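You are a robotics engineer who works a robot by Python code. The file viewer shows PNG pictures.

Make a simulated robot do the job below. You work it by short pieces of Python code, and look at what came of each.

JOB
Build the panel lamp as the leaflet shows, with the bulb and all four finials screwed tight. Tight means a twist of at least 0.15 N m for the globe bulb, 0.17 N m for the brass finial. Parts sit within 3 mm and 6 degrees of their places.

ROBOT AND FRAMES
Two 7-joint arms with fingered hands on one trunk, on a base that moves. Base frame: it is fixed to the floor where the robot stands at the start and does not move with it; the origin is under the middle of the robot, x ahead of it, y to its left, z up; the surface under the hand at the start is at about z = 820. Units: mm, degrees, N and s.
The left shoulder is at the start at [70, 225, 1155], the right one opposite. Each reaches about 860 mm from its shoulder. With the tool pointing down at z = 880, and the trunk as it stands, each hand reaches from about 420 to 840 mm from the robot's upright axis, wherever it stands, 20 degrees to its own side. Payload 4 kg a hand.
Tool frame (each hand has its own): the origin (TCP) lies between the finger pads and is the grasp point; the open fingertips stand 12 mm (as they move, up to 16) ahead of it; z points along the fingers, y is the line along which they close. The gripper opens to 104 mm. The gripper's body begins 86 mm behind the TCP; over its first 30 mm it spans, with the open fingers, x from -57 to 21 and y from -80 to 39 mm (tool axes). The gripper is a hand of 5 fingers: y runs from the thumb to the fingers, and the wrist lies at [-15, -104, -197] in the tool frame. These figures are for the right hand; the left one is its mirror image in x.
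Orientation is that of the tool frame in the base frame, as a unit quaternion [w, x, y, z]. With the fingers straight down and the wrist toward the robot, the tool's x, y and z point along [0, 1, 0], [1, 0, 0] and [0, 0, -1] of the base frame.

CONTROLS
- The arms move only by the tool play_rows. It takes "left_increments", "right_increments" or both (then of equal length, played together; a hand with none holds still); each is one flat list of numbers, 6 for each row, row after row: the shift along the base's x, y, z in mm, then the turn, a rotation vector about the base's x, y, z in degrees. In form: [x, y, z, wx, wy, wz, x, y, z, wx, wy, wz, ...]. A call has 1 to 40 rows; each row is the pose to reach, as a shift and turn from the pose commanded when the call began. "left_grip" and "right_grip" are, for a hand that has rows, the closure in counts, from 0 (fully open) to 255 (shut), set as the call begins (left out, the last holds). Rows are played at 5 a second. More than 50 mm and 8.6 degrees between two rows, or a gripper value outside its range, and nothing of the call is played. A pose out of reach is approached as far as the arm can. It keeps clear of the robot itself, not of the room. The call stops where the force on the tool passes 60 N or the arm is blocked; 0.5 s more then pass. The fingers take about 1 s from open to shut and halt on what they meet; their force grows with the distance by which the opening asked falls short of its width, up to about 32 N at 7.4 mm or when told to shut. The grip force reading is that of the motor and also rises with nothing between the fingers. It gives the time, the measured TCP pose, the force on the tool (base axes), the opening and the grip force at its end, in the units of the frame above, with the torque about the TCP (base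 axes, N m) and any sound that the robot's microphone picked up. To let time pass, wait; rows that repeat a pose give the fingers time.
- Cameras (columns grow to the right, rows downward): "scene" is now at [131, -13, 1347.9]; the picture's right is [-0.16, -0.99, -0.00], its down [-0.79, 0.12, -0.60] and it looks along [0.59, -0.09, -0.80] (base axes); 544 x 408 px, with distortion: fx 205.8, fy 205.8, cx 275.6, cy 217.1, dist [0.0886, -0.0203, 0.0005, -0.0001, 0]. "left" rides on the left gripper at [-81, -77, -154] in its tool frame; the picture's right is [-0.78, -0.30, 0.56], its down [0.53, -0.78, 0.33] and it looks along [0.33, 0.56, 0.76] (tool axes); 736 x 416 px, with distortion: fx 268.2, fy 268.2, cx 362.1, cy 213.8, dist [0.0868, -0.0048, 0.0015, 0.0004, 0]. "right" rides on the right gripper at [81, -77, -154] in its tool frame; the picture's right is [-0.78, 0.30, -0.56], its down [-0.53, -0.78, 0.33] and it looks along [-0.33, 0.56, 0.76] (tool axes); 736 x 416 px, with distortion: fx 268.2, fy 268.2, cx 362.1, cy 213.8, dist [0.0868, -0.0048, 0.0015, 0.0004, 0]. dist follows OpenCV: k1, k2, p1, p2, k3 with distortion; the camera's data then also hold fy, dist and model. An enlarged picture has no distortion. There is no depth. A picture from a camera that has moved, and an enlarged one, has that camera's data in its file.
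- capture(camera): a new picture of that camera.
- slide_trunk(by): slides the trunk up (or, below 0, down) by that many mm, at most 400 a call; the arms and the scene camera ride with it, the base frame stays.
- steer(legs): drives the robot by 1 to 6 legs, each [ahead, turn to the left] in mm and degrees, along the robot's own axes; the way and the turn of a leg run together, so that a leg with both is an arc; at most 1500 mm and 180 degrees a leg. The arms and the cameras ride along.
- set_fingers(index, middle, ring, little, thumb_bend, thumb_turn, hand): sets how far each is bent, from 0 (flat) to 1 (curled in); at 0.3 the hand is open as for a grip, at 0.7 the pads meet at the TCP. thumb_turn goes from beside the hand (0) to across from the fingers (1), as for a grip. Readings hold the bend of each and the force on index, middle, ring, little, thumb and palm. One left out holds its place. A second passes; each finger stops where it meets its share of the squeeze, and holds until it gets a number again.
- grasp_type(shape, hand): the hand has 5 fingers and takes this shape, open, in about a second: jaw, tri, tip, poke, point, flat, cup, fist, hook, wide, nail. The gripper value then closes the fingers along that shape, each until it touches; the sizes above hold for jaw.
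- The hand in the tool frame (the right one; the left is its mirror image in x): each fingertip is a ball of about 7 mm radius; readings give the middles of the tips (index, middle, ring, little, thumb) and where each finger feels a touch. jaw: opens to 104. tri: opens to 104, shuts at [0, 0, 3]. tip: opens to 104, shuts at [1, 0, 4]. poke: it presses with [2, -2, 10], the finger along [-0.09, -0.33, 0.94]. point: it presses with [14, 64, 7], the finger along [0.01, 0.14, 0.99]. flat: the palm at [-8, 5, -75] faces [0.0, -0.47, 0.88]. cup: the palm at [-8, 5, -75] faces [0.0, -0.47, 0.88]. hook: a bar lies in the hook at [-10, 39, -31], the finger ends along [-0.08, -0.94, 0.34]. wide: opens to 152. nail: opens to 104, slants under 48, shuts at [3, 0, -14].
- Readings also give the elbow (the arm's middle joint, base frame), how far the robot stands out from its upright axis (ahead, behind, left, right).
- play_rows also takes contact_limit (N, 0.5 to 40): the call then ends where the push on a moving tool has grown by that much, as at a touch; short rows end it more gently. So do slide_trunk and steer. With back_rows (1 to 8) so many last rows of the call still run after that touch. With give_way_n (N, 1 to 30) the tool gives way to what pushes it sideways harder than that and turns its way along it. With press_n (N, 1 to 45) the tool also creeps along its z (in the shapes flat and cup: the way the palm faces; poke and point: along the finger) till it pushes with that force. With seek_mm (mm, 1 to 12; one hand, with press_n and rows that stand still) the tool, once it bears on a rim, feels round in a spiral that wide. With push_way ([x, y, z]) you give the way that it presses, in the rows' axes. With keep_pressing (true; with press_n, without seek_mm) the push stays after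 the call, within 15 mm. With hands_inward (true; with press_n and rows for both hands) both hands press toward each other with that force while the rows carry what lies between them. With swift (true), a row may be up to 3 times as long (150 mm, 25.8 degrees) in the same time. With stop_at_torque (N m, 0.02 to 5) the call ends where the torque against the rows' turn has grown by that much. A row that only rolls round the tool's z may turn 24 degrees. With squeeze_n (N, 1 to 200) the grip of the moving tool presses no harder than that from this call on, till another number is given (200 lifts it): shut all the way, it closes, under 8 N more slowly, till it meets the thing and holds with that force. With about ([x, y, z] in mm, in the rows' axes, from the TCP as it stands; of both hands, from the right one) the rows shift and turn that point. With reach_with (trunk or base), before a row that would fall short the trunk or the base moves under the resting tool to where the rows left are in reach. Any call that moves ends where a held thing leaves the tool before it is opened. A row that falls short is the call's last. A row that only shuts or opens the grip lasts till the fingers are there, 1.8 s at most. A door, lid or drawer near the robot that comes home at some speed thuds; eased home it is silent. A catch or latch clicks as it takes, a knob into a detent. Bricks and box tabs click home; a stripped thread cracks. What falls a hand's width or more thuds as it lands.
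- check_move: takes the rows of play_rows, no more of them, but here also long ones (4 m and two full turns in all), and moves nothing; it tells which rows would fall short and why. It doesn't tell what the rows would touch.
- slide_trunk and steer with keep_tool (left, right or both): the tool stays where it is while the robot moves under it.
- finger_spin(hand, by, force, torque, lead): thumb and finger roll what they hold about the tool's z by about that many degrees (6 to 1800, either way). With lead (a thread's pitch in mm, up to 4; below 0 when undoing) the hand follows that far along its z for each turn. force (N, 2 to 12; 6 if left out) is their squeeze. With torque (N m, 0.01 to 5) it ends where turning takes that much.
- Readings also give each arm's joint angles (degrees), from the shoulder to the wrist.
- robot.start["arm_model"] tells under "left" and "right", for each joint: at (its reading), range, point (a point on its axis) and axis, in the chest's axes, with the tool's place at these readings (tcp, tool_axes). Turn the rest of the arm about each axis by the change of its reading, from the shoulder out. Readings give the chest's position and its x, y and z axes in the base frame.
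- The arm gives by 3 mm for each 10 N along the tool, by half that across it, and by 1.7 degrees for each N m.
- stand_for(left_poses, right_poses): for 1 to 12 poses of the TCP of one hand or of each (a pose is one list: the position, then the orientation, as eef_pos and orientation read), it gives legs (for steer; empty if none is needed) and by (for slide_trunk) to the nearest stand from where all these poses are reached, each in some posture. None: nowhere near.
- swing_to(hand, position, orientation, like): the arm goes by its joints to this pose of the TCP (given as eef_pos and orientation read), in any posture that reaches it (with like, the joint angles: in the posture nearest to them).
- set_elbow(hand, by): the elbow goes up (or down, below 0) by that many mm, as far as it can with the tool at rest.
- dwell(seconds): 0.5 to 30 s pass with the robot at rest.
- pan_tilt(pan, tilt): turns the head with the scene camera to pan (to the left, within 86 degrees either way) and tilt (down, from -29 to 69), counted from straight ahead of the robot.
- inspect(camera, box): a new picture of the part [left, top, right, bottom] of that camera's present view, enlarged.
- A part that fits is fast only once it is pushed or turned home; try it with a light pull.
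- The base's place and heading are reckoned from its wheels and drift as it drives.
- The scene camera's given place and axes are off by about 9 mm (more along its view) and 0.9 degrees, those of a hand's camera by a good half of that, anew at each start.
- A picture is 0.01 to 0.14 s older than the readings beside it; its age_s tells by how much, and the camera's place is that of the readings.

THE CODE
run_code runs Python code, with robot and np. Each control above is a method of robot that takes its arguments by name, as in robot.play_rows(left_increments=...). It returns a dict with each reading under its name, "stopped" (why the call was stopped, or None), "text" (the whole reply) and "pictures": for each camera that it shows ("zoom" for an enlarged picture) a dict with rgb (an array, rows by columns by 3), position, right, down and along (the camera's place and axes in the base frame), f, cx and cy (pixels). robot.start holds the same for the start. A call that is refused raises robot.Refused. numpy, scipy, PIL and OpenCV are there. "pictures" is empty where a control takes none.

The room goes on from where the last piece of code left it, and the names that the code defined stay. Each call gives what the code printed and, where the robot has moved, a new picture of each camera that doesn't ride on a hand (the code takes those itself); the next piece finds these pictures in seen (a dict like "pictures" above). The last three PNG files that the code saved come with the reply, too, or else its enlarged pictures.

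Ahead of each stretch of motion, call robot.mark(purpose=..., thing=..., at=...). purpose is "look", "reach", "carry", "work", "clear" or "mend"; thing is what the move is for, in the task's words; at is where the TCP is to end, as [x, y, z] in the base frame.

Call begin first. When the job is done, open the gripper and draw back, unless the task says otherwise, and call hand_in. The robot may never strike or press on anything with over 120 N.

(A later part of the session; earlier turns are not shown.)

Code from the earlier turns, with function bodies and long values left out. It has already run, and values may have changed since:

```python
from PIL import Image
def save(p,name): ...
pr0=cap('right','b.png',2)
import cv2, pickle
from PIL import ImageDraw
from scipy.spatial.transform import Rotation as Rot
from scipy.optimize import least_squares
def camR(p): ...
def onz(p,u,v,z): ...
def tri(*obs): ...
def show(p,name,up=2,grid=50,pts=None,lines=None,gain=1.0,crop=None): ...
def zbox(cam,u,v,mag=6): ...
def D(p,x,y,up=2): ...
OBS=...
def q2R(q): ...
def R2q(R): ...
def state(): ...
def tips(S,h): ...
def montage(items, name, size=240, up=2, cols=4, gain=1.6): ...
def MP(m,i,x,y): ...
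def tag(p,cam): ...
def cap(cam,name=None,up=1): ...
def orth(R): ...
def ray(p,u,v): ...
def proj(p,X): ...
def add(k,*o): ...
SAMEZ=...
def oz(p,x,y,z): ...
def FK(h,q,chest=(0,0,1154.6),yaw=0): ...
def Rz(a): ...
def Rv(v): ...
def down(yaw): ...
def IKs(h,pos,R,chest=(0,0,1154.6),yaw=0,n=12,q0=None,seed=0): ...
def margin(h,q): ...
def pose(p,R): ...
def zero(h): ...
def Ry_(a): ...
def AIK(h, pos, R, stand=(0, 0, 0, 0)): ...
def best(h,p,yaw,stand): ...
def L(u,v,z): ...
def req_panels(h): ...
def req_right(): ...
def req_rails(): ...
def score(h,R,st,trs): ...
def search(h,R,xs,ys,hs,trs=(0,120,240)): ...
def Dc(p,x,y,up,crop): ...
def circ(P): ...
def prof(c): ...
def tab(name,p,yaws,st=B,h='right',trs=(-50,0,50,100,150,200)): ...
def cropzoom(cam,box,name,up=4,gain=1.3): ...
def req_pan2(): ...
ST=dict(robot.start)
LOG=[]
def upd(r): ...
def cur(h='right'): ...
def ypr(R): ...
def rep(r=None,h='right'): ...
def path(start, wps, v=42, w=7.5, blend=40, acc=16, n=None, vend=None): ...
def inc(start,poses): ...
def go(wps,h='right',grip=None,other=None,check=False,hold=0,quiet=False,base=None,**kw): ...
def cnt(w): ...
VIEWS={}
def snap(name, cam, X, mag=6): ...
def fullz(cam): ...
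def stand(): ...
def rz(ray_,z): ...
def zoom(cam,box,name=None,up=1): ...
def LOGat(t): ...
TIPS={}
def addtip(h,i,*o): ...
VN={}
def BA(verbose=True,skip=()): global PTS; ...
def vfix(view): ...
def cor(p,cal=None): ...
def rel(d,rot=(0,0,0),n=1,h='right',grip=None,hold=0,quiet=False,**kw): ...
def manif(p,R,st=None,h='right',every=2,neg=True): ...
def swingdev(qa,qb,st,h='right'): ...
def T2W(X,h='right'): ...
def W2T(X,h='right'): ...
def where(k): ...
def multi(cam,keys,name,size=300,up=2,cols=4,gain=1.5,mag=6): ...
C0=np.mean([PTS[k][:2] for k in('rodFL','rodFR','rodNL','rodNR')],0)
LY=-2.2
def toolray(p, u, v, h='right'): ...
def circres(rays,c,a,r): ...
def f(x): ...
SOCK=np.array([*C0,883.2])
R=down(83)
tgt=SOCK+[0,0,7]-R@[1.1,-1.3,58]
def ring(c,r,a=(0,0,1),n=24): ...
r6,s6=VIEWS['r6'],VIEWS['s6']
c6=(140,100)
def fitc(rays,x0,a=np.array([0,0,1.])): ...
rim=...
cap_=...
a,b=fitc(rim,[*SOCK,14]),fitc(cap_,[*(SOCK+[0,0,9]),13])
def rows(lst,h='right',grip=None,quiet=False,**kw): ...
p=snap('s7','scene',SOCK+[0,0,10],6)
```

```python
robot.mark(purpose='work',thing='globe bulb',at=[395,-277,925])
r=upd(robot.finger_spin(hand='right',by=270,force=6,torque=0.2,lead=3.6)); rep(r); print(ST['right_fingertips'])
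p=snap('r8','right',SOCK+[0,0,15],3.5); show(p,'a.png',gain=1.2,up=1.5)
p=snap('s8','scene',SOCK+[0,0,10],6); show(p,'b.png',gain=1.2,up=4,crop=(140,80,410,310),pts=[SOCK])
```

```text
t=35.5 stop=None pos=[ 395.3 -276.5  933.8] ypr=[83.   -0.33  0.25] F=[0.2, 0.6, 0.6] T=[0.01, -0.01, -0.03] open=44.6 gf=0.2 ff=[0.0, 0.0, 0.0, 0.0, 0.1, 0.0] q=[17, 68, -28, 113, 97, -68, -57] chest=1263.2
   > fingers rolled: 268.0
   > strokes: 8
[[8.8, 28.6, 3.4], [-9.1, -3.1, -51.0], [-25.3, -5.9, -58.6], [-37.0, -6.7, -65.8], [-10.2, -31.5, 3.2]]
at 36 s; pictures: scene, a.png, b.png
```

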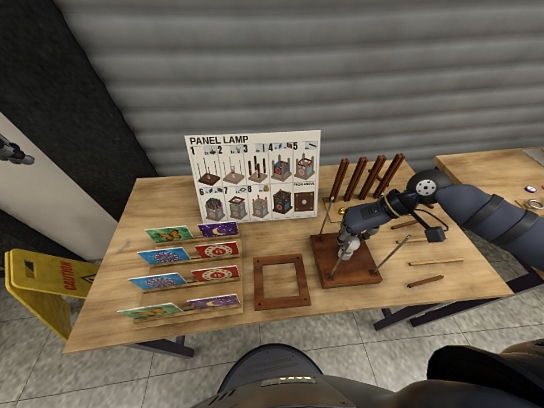

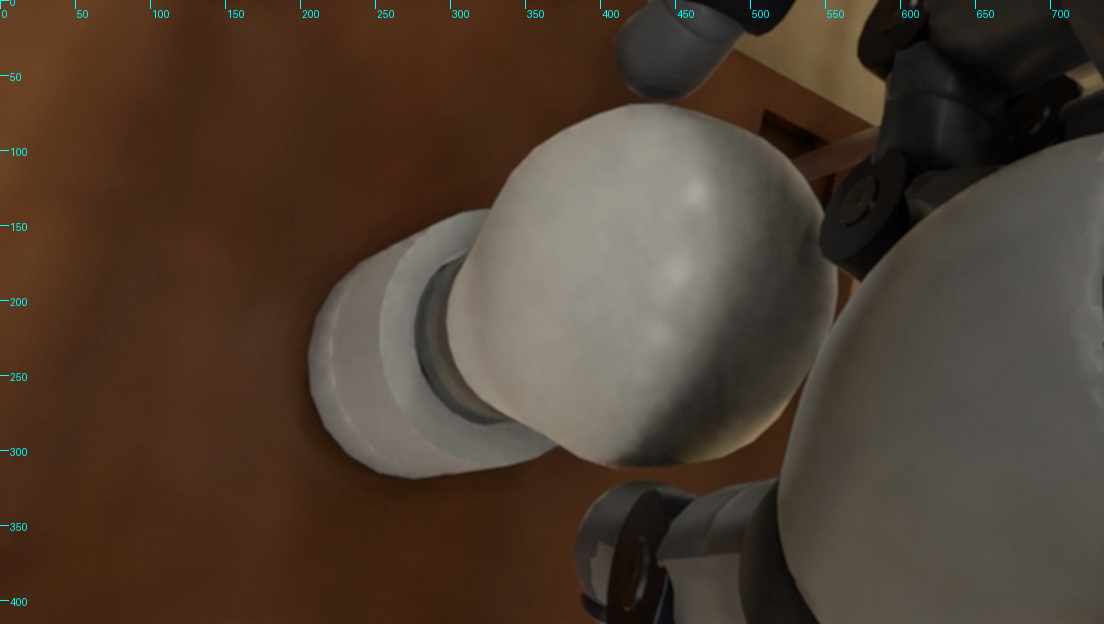

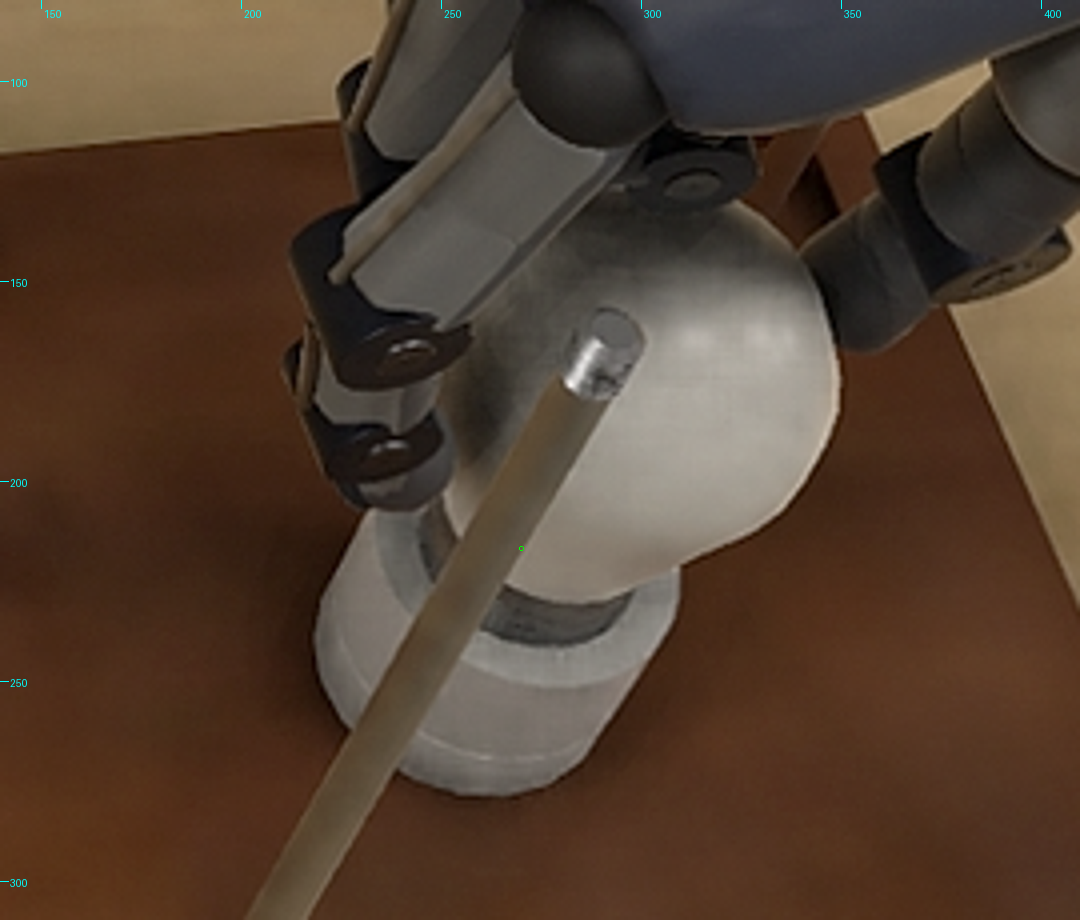

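```python
def globe(r,rp,s,sp,up=1.5,crop=(140,80)):
    rs=[ray(*D(r,x,y,up)) for x,y in rp]+[ray(*Dc(s,x,y,4,crop)) for x,y in sp]
    s_=least_squares(lambda c:[np.linalg.norm(np.cross(c[:3]-o,d))-c[3] for o,d in rs],[395,-278,930,22.5]); return s_.x
print(globe(VIEWS['r7'],[(520,178),(590,115),(665,101),(750,121),(822,180),(851,270),(740,455)],VIEWS['s7'],[(640,160),(720,170),(795,215),(835,280),(850,370),(825,450)]))
print(globe(VIEWS['r8'],[(512,175),(580,120),(650,103),(740,126),(810,185),(838,280),(750,440),(650,466)],VIEWS['s8'],[(770,215),(815,275),(840,375),(820,455)]))
r=upd(robot.finger_spin(hand='right',by=1000,force=7,torque=0.22,lead=3.6)); rep(r); print(ST['right_fingertips'])
p=snap('r9','right',SOCK+[0,0,15],3.5); show(p,'a.png',gain=1.2,up=1.5)
p=snap('s9','scene',SOCK+[0,0,10],6); show(p,'b.png',gain=1.2,up=4,crop=(140,80,410,310),pts=[SOCK])
```

```text
[ 395.41 -279.16  933.09   22.56]
[ 394.61 -278.89  930.73   22.21]
t=87.8 stop=the twist at the wrist rose to the torque asked for pos=[ 396.8 -276.3  925.7] ypr=[57.23 -0.19  0.17] F=[-0.2, -0.3, -0.1] T=[-0.01, -0.03, 0.03] open=49.9 gf=0.1 ff=[0.0, 0.0, 0.0, 0.0, 0.0, 0.0] q=[7, 75, -26, 122, 84, -48, -27] chest=1263.2
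   > fingers rolled: 608.0
   > strokes: 19
   > stopped: the twist at the wrist rose to the torque asked for
[[-0.5, 31.0, 4.0], [-9.4, -4.2, -48.1], [-25.1, -7.7, -55.3], [-37.0, -8.1, -61.8], [-0.2, -33.5, 2.3]]
at 88 s; pictures: scene, a.png, b.png
```

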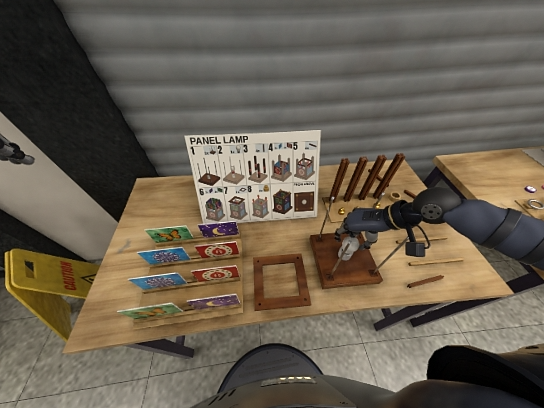

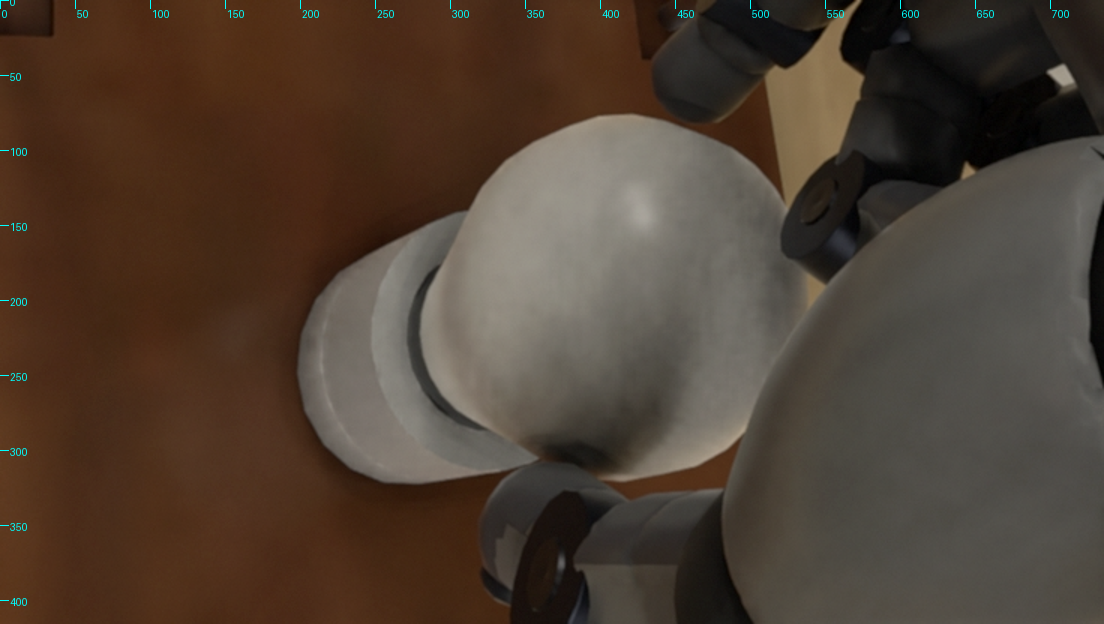

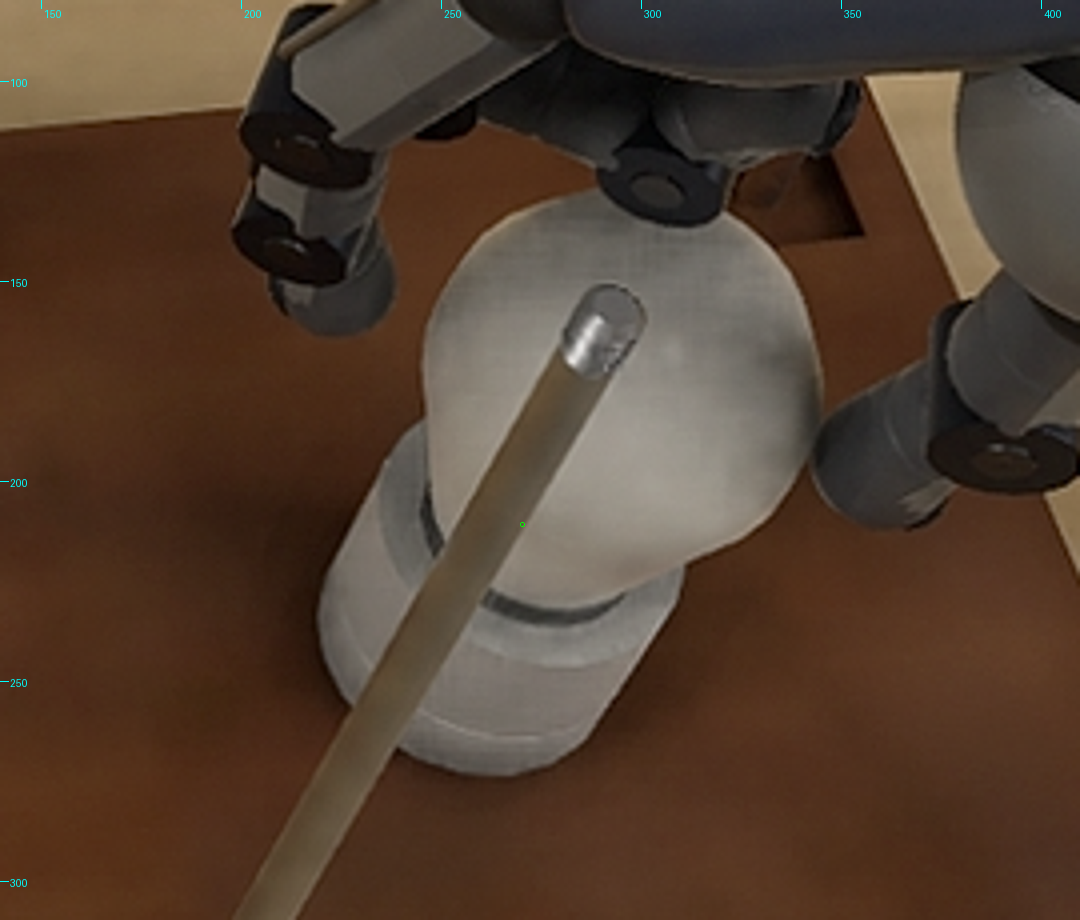

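```python
print(globe(VIEWS['r9'],[(482,188),(550,133),(625,114),(700,133),(755,167),(700,466),(625,480)],VIEWS['s9'],[(440,295),(485,233),(545,203),(770,243),(808,305),(823,390),(770,515)]))
print(W2T(PTS['rodNR']))
p=snap('s10','scene',PTS['rodNR'],5); show(p,'a.png',gain=1.6,pts=[PTS['rodNR']])
p=fullz('right'); show(p,'b.png',grid=0,pts=[PTS[k] for k in('rodNR','rodNL','FL--','NL--','NR++')])
m=multi('scene',['rodNL','rodNR','rodFL','NL-+'],'c.png',size=296,up=4)
```

```text
[ 394.35 -278.76  922.33   22.7 ]
[  23.13  -91.92 -133.28]
at 88 s; pictures: a.png, b.png, c.png
```

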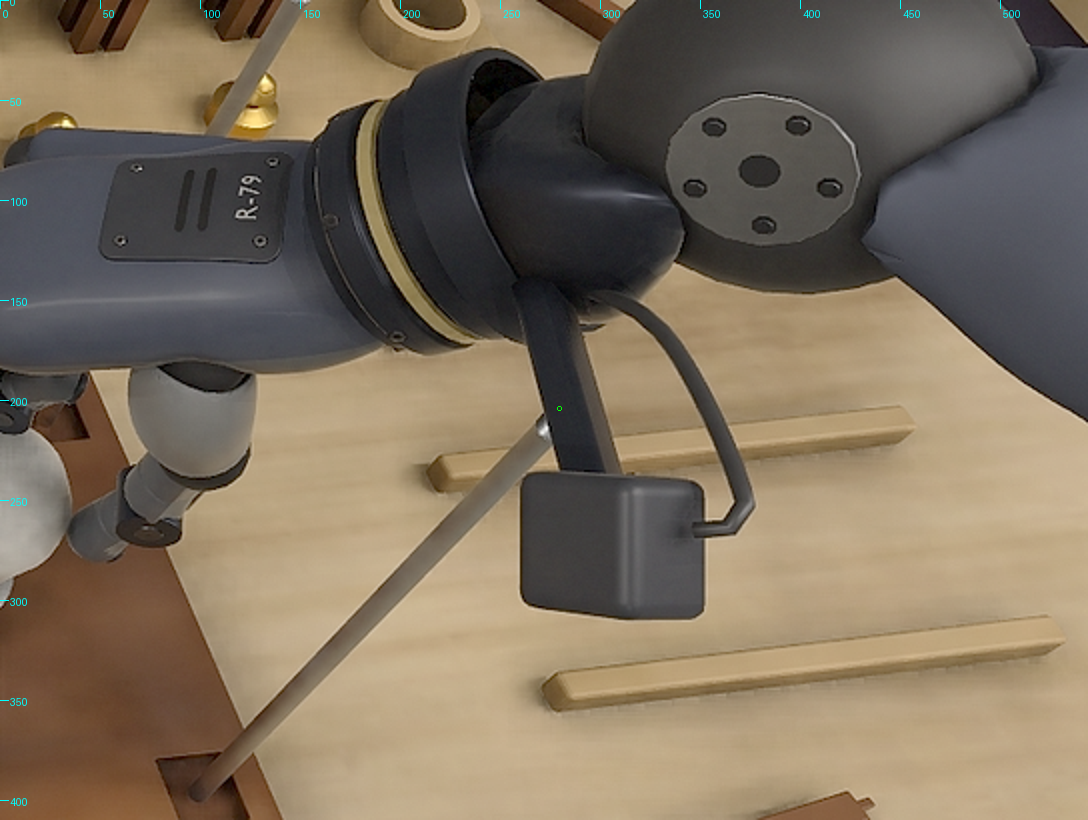

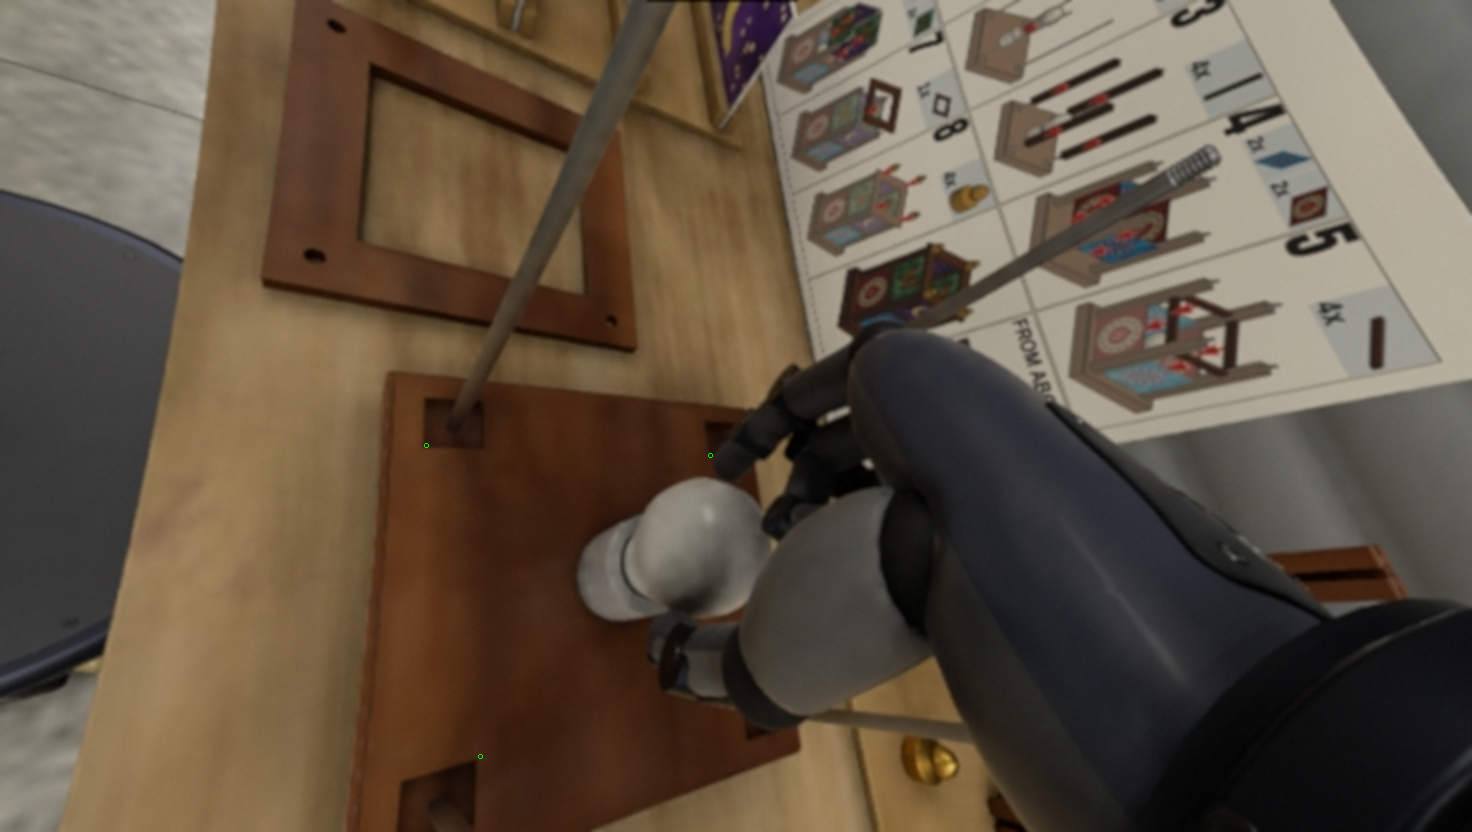

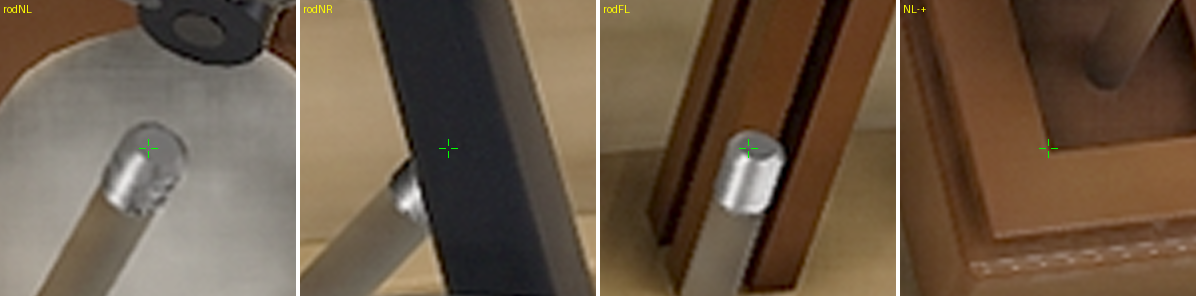

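```python
robot.mark(purpose='clear',thing='globe bulb',at=[396,-277,1100])
p0,R0=cur()
wp1=[(p0+[0,0,60],down(62)),([396,-278,1105],down(62)),([520,-400,1110],down(30)),([633.2,-505,1095],down(LY)),([633.2,-505,1050],down(LY))]
go(wp1,check=True)
rel([-0.8,-1.5,0],grip=cnt(62))
robot.mark(purpose='reach',thing='post',at=[633.2,-505,1018.5])
go(wp1)
```

```text
17 rows: every row is in reach
right fingertips at the last pose, as now bent (base frame): [[663.0, -506.0, 1046.0], [628.0, -514.0, 1097.0], [625.0, -530.0, 1105.0], [623.0, -542.0, 1112.0], [600.0, -504.0, 1047.0]]
t=88.4 stop=None pos=[ 396.7 -279.7  925.3] ypr=[57.23 -0.19  0.17] F=[-1.3, -0.3, -0.7] T=[-0.01, 0.01, 0.03] open=59.8 gf=0.1 ff=[0.0, 0.1, 0.0, 0.0, 0.0, 0.0] q=[6, 76, -26, 121, 84, -48, -28] chest=1263.2
   > right joints allow a turn about the tool's z of: [100.0, -180.0]
t=92.1 stop=None pos=[ 633.3 -503.2 1051.6] ypr=[-2.27  0.32 -0.01] F=[0.5, 0.3, 0.1] T=[0.0, -0.01, 0.01] open=60.0 gf=0.1 ff=[0.1, 0.1, 0.1, 0.0, 0.0, 0.0] q=[52, 56, -28, 72, 60, -72, 2] chest=1263.3
   > right joints allow a turn about the tool's z of: [120.0, -50.0]
at 92 s; pictures: scene
```

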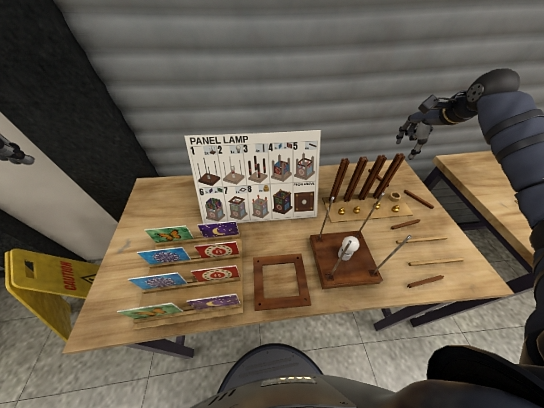

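```python
def locate(obs,sp=.8,sr=.12):
    # obs: (name or xyz, (pic,u,v)) all of one view; refines that view's pose
    view=obs[0][1][0]['view']
    def f(x):
        VN[view]=x; r=[]
        for k,(p,u,v) in obs:
            X=where(k) if isinstance(k,str) else np.array(k); o,d=ray(p,u,v); r+=list(np.cross(X-o,d)/0.25)
        return np.r_[r,x[:3]/sp,x[3:]/sr]
    s=least_squares(f,np.zeros(6)); VN[view]=s.x
    print('view',view,s.x,'res',np.linalg.norm(s.fun[:-6].reshape(-1,3),axis=1)*.25)
def true(h='right'):
    p,R=cur(h); A,b=vfix((h,ST['t'])); return A@p+b,A@orth(R)
m1=multi('right',['p4','p3','p2','p1','f4','f2','p4b-+','p3b--'],'a.png',size=296)
```

```text
at 92 s; pictures: a.png
```

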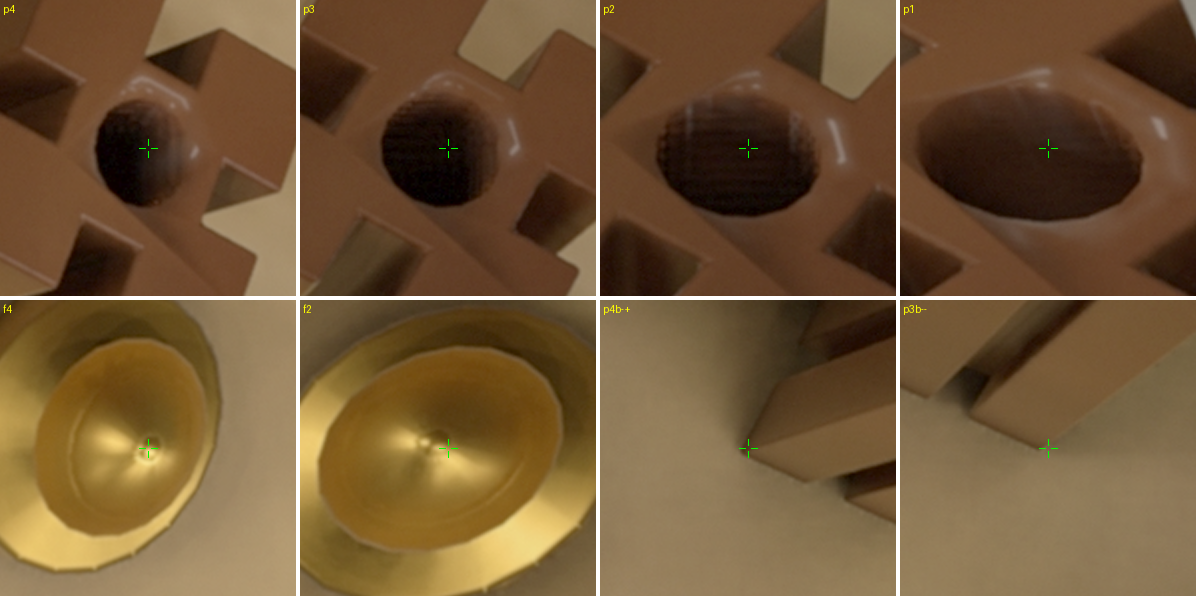

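```python
for i,(k,x,y) in enumerate([('p4',143,150),('p3',441,149),('p2',739,153),('p1',1030,152),('f4',150,451),('f2',429,443),('p4b-+',746,455),('p3b--',1044,453)]): add(k,MP(m1,i,x,y))
OBS['p4b--']=OBS['p4b--'][:2]
SAMEZ[2]=['f1','f2','f4']
BA(False); print(VN[('right',ST['t'])]); [print(k,PTS[k]) for k in('p1','p2','p3','p4','f1','f2','f4','p4b-+','rodFR','rodNL')]
p,R=true(); print(p,ypr(R))
tg=PTS['p4']+[0,0,-5.5]; print(tg-p)
go([(tg,down(LY))],base=true(),grip=cnt(36),v=15)
rel([0,0,0],grip=255,squeeze_n=14,hold=2)
print(ST['right_fingertips'])
```

```text
scene [-0.6   4.1   7.39 -0.11 -0.49  0.16] +- [1.36 1.13 1.24 0.09 0.1  0.1 ]
left [ 0.7   0.59  5.27 -0.6   0.28 -0.12] +- [0.89 1.   1.07 0.21 0.18 0.15]
right [ 5.95 -1.6   6.52  0.02  0.45 -0.41] +- [0.48 0.48 0.71 0.1  0.11 0.11]
rms 0.5269827868211522
[ 0.2  -0.21  0.04  0.01  0.03 -0.02]
p1 [ 640.02 -324.57 1024.44]
p2 [ 637.6  -384.64 1024.47]
p3 [ 635.15 -444.65 1024.48]
p4 [ 633.02 -504.86 1024.45]
f1 [ 576.   -341.86  854.99]
f2 [ 574.96 -399.63  854.88]
f4 [ 557.91 -543.22  854.8 ]
p4b-+ [ 623.08 -494.83  828.23]
rodFR [ 458.09 -345.7  1059.1 ]
rodNL [ 332.93 -210.4  1059.17]
[ 633.5  -503.41 1051.64] [-2.29  0.33  0.02]
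[ -0.48  -1.45 -32.7 ]
t=93.2 stop=None pos=[ 632.5 -506.1 1018. ] ypr=[-2.27 -0.32  0.01] F=[-0.1, -0.3, 0.3] T=[-0.01, -0.03, -0.01] open=36.2 gf=0.0 ff=[0.0, 0.0, 0.0, 0.0, 0.0, 0.0] q=[48, 56, -28, 71, 59, -68, 1] chest=1263.2
   > right joints allow a turn about the tool's z of: [120.0, -50.0]
t=94.9 stop=None pos=[ 632.3 -506.1 1018.3] ypr=[-2.27 -0.32  0.01] F=[-0.4, 1.2, 0.6] T=[0.04, -0.04, -0.02] open=13.1 gf=6.7 ff=[17.6, 0.1, 0.0, 0.0, 14.8, 0.1] q=[48, 56, -28, 71, 59, -68, 1] chest=1263.2
   > right joints allow a turn about the tool's z of: [120.0, -50.0]
[[0.4, 9.6, 3.0], [-8.5, -3.0, -52.9], [-23.6, -7.2, -60.6], [-36.9, -7.3, -65.7], [0.0, -12.1, 1.5]]
at 95 s; pictures: scene
```

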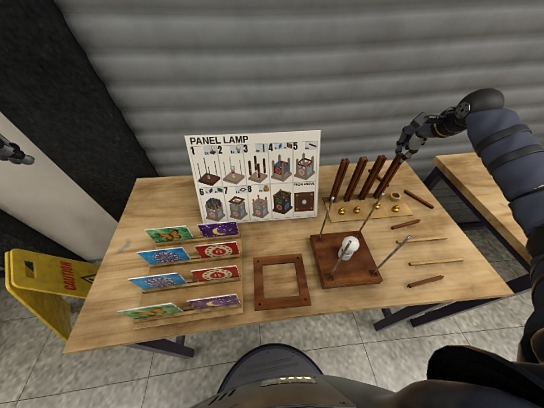

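```python
def mount(p,h='right'):
    S=LOGat(p['view'][1]); R=orth(q2R(S[h+'_orientation'])); return (np.array(p['position'])-S[h+'_eef_pos'])@R, camR(p)@R
for p in(pr0,VIEWS['r2_bulb'],VIEWS['r3_bulb'],VIEWS['r5_bulb'],VIEWS['r6'],VIEWS['r9'],m1[0][0]):
    a,b=mount(p); print(p['view'],a,np.degrees(Rot.from_matrix(orth(b)@orth(mount(pr0)[1]).T).as_rotvec()))
p=snap('r11','right',T2W([0,0,10]),4); show(p,'a.png',gain=1.5,pts=tips(ST,'right')[[0,4]])
p=snap('s11','scene',T2W([0,0,10]),6); show(p,'b.png',gain=1.5,pts=tips(ST,'right')[[0,4]])
print([l for l in LOG[-1]['text'].split('\n') if l.startswith('right')])
```

```text
('right', 0.0) [  81.08  -76.08 -155.22] [0. 0. 0.]
('right', 5.3) [  80.51  -76.03 -153.21] [-0.05  0.05  0.1 ]
('right', 6.9) [  79.29  -77.76 -155.41] [-0.02  0.05 -0.08]
('right', 12.6) [  81.62  -77.07 -152.36] [ 0.02 -0.24  0.09]
('right', 17.1) [  80.25  -76.53 -153.34] [ 0.02 -0.2  -0.07]
('right', 87.8) [  81.57  -77.38 -154.1 ] [-0.08  0.05  0.04]
('right', 92.1) [  81.8   -76.68 -153.33] [ 0.04 -0.15 -0.02]
['right_eef_pos: [632.3, -506.1, 1018.3]', 'right_orientation: [0.002, 0.721, 0.693, -0.002]', 'right_contact_force: [-0.4, 1.2, 0.6]', 'right_mean force: [0.11, 0.1, -0.05]', 'right_wrist_torque: [0.04, -0.04, -0.02]', 'right_opening: 13.1', 'right_grasp_force: 6.7', 'right_shape: tip', 'right_bend: [0.69, 0.97, 0.99, 1.0, 0.65, 1.0]', 'right_finger forces: [17.6, 0.1, 0.0, 0.0, 14.8, 0.1]', 'right_fingertips: [[0.4, 9.6, 3.0], [-8.5, -3.0, -52.9], [-23.6, -7.2, -60.6], [-36.9, -7.3, -65.7], [0.0, -12.1, 1.5]]', 'right_touch: [[1.1, 8.0, 3.6], -, -, -, [1.5, -9.1, -0.2]]', 'right_joint angles: [48.0, 56.1, -28.4, 71.3, 59.2, -67.5, 1.4]', 'right_elbow: [223.1, -496.4, 1150.2]', "right joints allow a turn about the tool's z of: [120.0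, -50.0]"]
at 95 s; pictures: a.png, b.png
```

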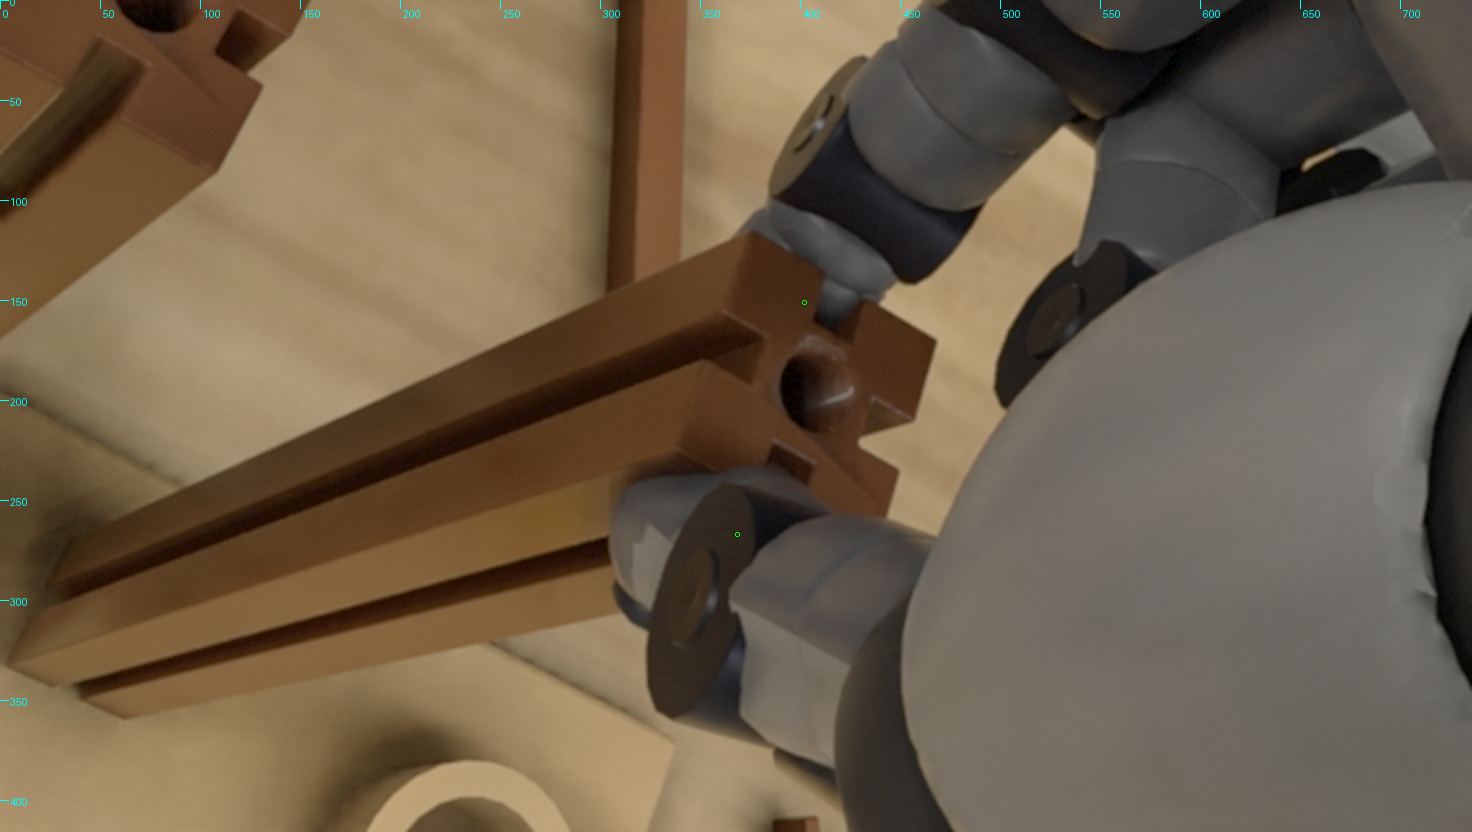

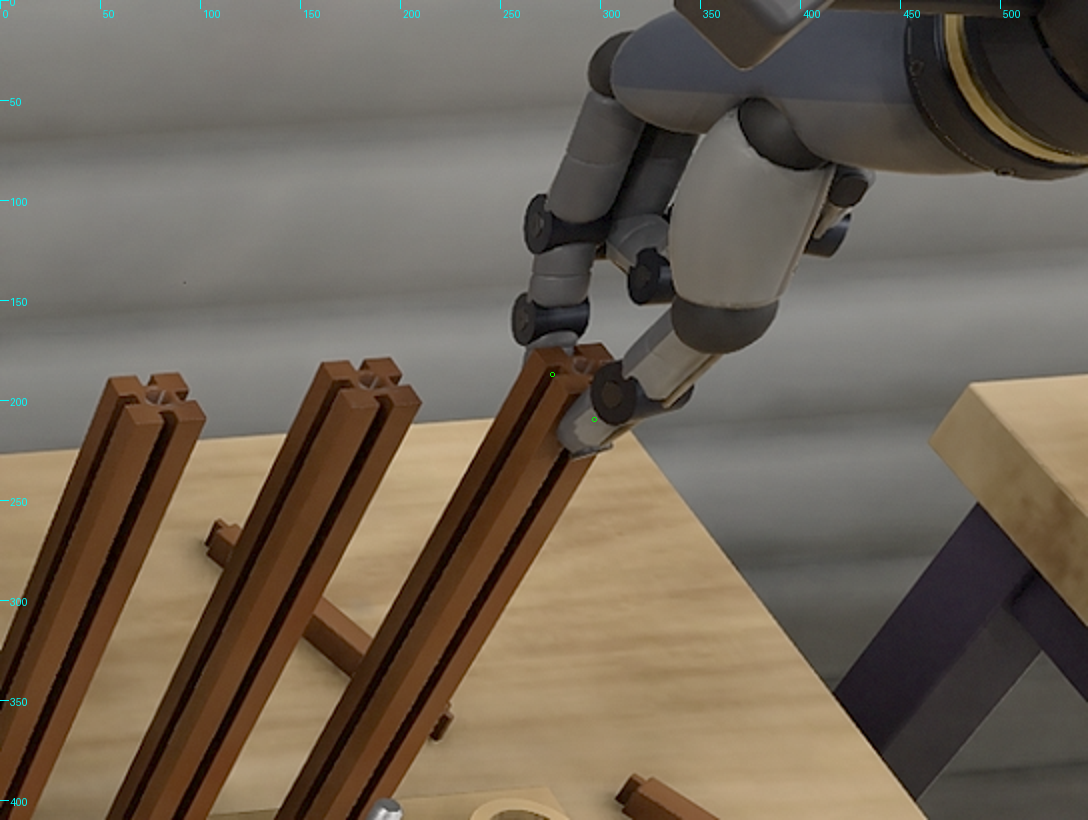

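```python
pics=[pr0,VIEWS['r1_base'],VIEWS['r2_bulb'],VIEWS['r3_bulb'],VIEWS['r4_bulb'],VIEWS['r5_bulb'],VIEWS['r6'],VIEWS['r7'],VIEWS['r8'],VIEWS['r9'],m1[0][0],VIEWS['r11']]
MT=np.mean([mount(p)[0] for p in pics],0); MR=orth(np.mean([mount(p)[1] for p in pics],0)); print(MT,np.std([mount(p)[0] for p in pics],0)); print(np.round(MR,4))
def picpose(p):
    R=orth(camR(p)).T@MR; return np.array(p['position'])-R@MT,R
for p in pics:
    P,R=picpose(p); S=LOGat(p['view'][1]); print(p['view'],P,ypr(R),'| read',S['right_eef_pos'],ypr(q2R(S['right_orientation'])))
for i in range(3): p=cap('right'); print(p['position'],p['along'])
for k in('s1_base','s3_bulb','s4_bulb','s5_bulb','s6','s7','s8','s9','s10','s11'): print(VIEWS[k]['view'],VIEWS[k]['position'],np.round(VIEWS[k]['along'],4).tolist())
```

```text
[  80.98  -76.81 -153.51] [0.79 0.54 1.17]
[[-0.78  0.3  -0.56]
 [-0.53 -0.78  0.33]
 [-0.33  0.56  0.76]]
('right', 0.0) [ 371.87 -395.28 1052.52] [ 0.01 -0.05 -0.05] | read [371.2, -395.5, 1050.9] [ 0.   -0.08 -0.08]
('right', 2.4) [ 371.64 -395.63 1126.43] [ 0.03  0.04 -0.07] | read [371.0, -397.2, 1125.6] [ 0.   -0.08 -0.08]
('right', 5.3) [ 617.26 -566.65  966.68] [ 9.95  0.27 -0.  ] | read [616.4, -566.6, 967.1] [ 9.82  0.25 -0.06]
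('right', 6.9) [ 616.44 -566.23  885.6 ] [ 9.8   0.37 -0.02] | read [617.2, -564.7, 883.9] [ 9.82  0.25 -0.06]
('right', 8.4) [ 615.65 -570.52  888.54] [ 9.83  0.28 -0.05] | read [616.1, -570.6, 887.7] [ 9.82  0.25 -0.06]
('right', 12.6) [ 468.33 -476.31 1195.51] [32.1  -0.5   0.17] | read [468.5, -476.3, 1196.3] [32.1  -0.35  0.32]
('right', 17.1) [ 397.97 -277.9   948.86] [82.89 -0.26  0.15] | read [396.8, -278.1, 948.8] [83.   -0.33  0.25]
('right', 18.9) [ 396.53 -277.08  934.01] [82.89 -0.29  0.16] | read [395.2, -276.8, 935.1] [83.   -0.33  0.25]
('right', 35.5) [ 395.39 -276.33  932.04] [82.94 -0.34  0.23] | read [395.3, -276.5, 933.8] [83.   -0.33  0.25]
('right', 87.8) [ 395.76 -276.17  926.16] [57.33 -0.16  0.25] | read [396.8, -276.3, 925.7] [57.23 -0.19  0.17]
('right', 92.1) [ 633.42 -502.71 1051.58] [-2.34  0.24 -0.03] | read [633.3, -503.2, 1051.6] [-2.27  0.32 -0.01]
('right', 94.9) [ 631.68 -505.42 1016.87] [-2.17 -0.26  0.08] | read [632.3, -506.1, 1018.3] [-2.27 -0.32  0.01]
[ 558.2 -420.9 1170.1] [ 0.54 -0.36 -0.76]
[ 558.2 -420.9 1170.1] [ 0.54 -0.36 -0.76]
[ 558.2 -420.9 1170.1] [ 0.54 -0.36 -0.76]
('scene', 2.4) [ 130.8  -13.  1420.9] [0.594, -0.0932, -0.799]
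('scene', 6.9) [ 130.6  -12.7 1341. ] [0.5942, -0.0934, -0.7989]
('scene', 8.4) [ 130.9  -12.8 1340.9] [0.594, -0.0933, -0.7991]
('scene', 12.6) [ 130.9  -12.7 1454.9] [0.594, -0.0933, -0.799]
('scene', 17.1) [ 131.1  -12.9 1455.9] [0.5939, -0.0933, -0.7991]
('scene', 18.9) [ 131.   -13.1 1455.8] [0.5939, -0.0932, -0.7991]
('scene', 35.5) [ 130.9  -12.9 1455.9] [0.5939, -0.0934, -0.7991]
('scene', 87.8) [ 131.   -12.8 1455.9] [0.5939, -0.0933, -0.7991]
('scene', 87.8) [ 131.   -12.8 1455.9] [0.5939, -0.0933, -0.7991]
('scene', 94.9) [ 131.   -12.8 1455.9] [0.5939, -0.0933, -0.7991]
at 95 s; pictures: none, as the robot has not moved
```

```python
MT=np.array([81,-76.9,-153.8])
PP={}
for p in pics+[m1[0][0],VIEWS['s5_bulb']][:1]: PP[p['view']]=picpose(p)
for k,o in OBS.items():
    for p,_,_ in o:
        if p['cam']=='right': PP[p['view']]=picpose(p)
def tips(S,h):
    P,R=PP.get((h,S['t']),(np.array(S[h+'_eef_pos']),q2R(S[h+'_orientation'])))
    return P+np.array(S[h+'_fingertips'])@R.T
def note_pose():
    v=('right',ST['t'])
    if v not in PP: PP[v]=picpose(cap('right'))
    return PP[v]
def true(h='right'):
    # best guess of the tool's real pose
    P,R=note_pose(); v=(h,ST['t'])
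    if v in VN: A,b=vfix(v); return A@P+b,A@R
    p2,R2=cur(h); return .6*P+.4*p2,orth(R+orth(R2))
def toolray(p,u,v,h='right'):
    o,d=ray(p,u,v); vw=(h,p['view'][1]); P,R=PP[vw]; A,b=vfix(vw); P,R=A@P+b,A@R
    return (o-P)@R,d@R
def T2W(X,h='right'):
    p,R=true(); return p+np.array(X,float)@R.T
def W2T(X,h='right'):
    p,R=true(); return (np.array(X,float)-p)@R
BA(False)
for k in TIPS: print(k,PTS[k]-tips(LOGat(TIPS[k][1]),TIPS[k][0])[TIPS[k][2]])
C0=np.mean([PTS[k][:2] for k in('rodFL','rodFR','rodNL','rodNR')],0); print(C0,[PTS[k] for k in('rodFL','rodFR','rodNL','rodNR','p4','p4b-+')])
rod=PTS['rodFR']; robot.mark(purpose='carry',thing='post',at=[float(rod[0]),float(rod[1]),1038.])
p0,R0=true()
wp=[(p0+[0,0,90],down(LY)),([555,-455,1285],down(LY+45)),([rod[0],rod[1],1285],down(LY+90)),([rod[0],rod[1],1259],down(LY+90))]
go(wp,check=True,base=true())
```

```text
scene [-0.52  3.76  6.73 -0.11 -0.52  0.23] +- [1.36 1.14 1.24 0.09 0.1  0.1 ]
left [ 0.52  0.29  4.79 -0.54  0.25 -0.09] +- [0.9  1.   1.08 0.2  0.18 0.15]
right [ 6.86 -2.11  5.52  0.    0.47 -0.34] +- [0.48 0.47 0.71 0.1  0.11 0.11]
rms 0.5167334800093024
L0lit [-0.15  0.21 -0.31]
L0ring [0.11 0.09 0.28]
L0mid [0.2  0.15 0.1 ]
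L0th [-0.5   0.56  0.58]
L0ind [0.44 0.29 0.62]
R0ind [ 0.19 -1.07 -0.27]
R0mid [-0.09 -0.63 -0.44]
R0ring [-0.06 -0.9   0.11]
R0th [-0.62 -0.49 -0.23]
tipright0_6.9 [-0.9  -0.61 -0.2 ]
tipright4_6.9 [ 0.09  1.12 -0.75]
[ 395.6  -278.25] [array([ 463.29, -215.76, 1060.26]), array([ 458.22, -345.77, 1060.22]), array([ 332.84, -210.55, 1060.28]), array([ 328.06, -340.94, 1060.27]), array([ 633.22, -504.85, 1025.69]), array([ 623.11, -494.87,  829.63])]
18 rows: every row is in reach
right fingertips at the last pose, as now bent (base frame): [[457.0, -335.0, 1257.0], [465.0, -348.0, 1313.0], [481.0, -352.0, 1321.0], [493.0, -353.0, 1327.0], [457.0, -357.0, 1258.0]]
at 95 s; pictures: scene
```

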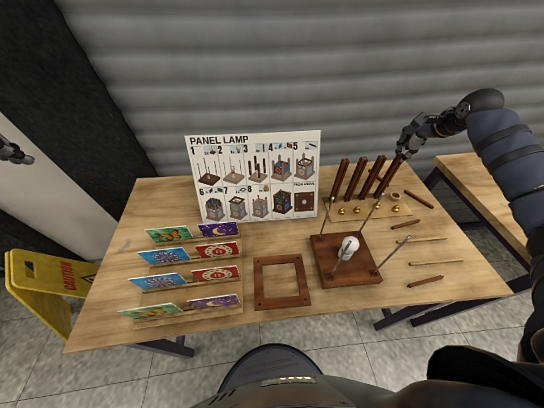

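```python
wp[-1]=([rod[0],rod[1],1256],down(LY+90))
go(wp,base=true(),v=38)
def pair(X,name,size=560,upr=2,ups=4,gain=1.6,labels=('right','scene')):
    items=[];pics=[]
    for cam in labels:
        f=cap(cam); u,v=proj(f,X); p=zbox(cam,u,v,6); u,v=proj(p,X); items.append((p,u,v,cam))
    return montage2(items,name,size,[upr if c!='scene' else ups for c in labels],gain)
def montage2(items,name,S,ups,gain=1.6,cols=None,cross=True):
    n=len(items); cols=cols or n; rws=(n+cols-1)//cols
    M=Image.new('RGB',(cols*(S+4),rws*(S+4)),(255,255,255)); out=[]
    for i,((p,u,v,lab),up) in enumerate(zip(items,ups)):
        a=np.clip((np.asarray(p['rgb'])/255.)**(1/gain)*255,0,255).astype('uint8')
        A=np.array([[1/up,0,u-(S/2)/up],[0,1/up,v-(S/2)/up]])
        im=Image.fromarray(cv2.warpAffine(a,A,(S,S),flags=cv2.INTER_CUBIC|cv2.WARP_INVERSE_MAP)); d=ImageDraw.Draw(im); d.text((3,3),lab,fill=(255,255,0))
        ox,oy=(i%cols)*(S+4),(i//cols)*(S+4); M.paste(im,(ox,oy)); out.append((p,u,v,ox+S/2,oy+S/2,up))
    M.save(name); return out
note_pose()
m1=pair(rod+[0,0,6],'a.png')
p=snap('r12','right',T2W([0,0,40]),2.2); show(p,'b.png',gain=1.5,up=1.5)
```

```text
t=99.0 stop=None pos=[ 456.6 -343.2 1256.2] ypr=[88.05 -0.11  0.23] F=[0.3, 0.8, -0.7] T=[0.02, -0.01, -0.02] open=9.2 gf=14.1 ff=[23.1, 0.1, 0.0, 0.0, 32.7, 0.0] q=[88, 64, -51, 86, 122, -108, -51] chest=1263.0
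   > right joints allow a turn about the tool's z of: [220.0, -60.0]
at 99 s; pictures: scene, a.png, b.png
```

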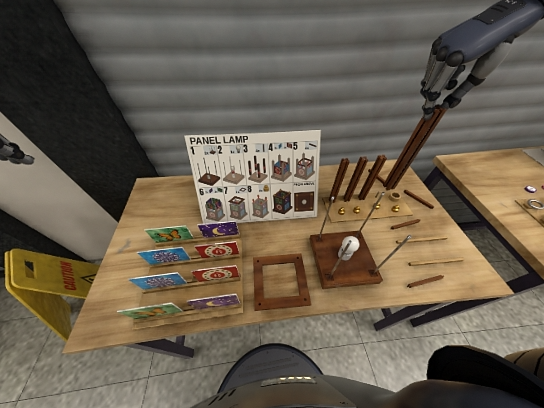

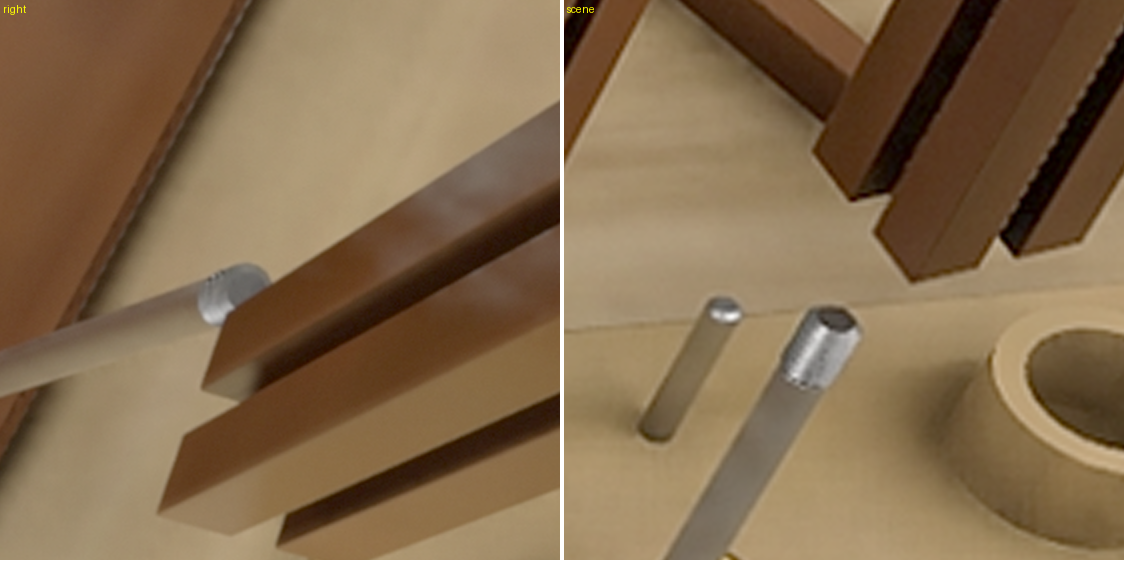

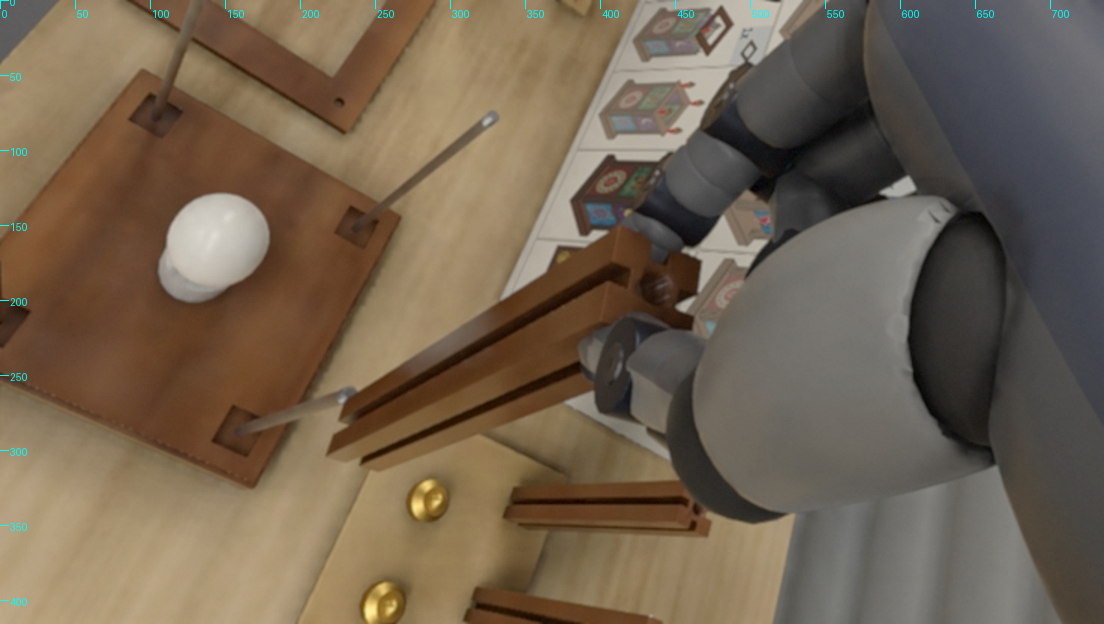

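```python
print([l for l in LOG[-1]['text'].split('\n') if l.startswith(('right_touch','right_fingertips','right_bend'))])
m2=pair(T2W([0,0,-4]),'a.png',upr=1.6,ups=2)
```

```text
['right_bend: [0.7, 1.0, 1.0, 1.0, 0.66, 1.0]', 'right_fingertips: [[1.2, 7.2, 3.3], [-7.9, -2.4, -59.2], [-24.7, -3.9, -64.3], [-37.5, -5.2, -70.9], [-1.2, -10.1, 1.6]]', 'right_touch: [[0.2, 7.0, 4.2], -, -, -, [-2.9, -9.4, 2.0]]']
at 99 s; pictures: a.png
```

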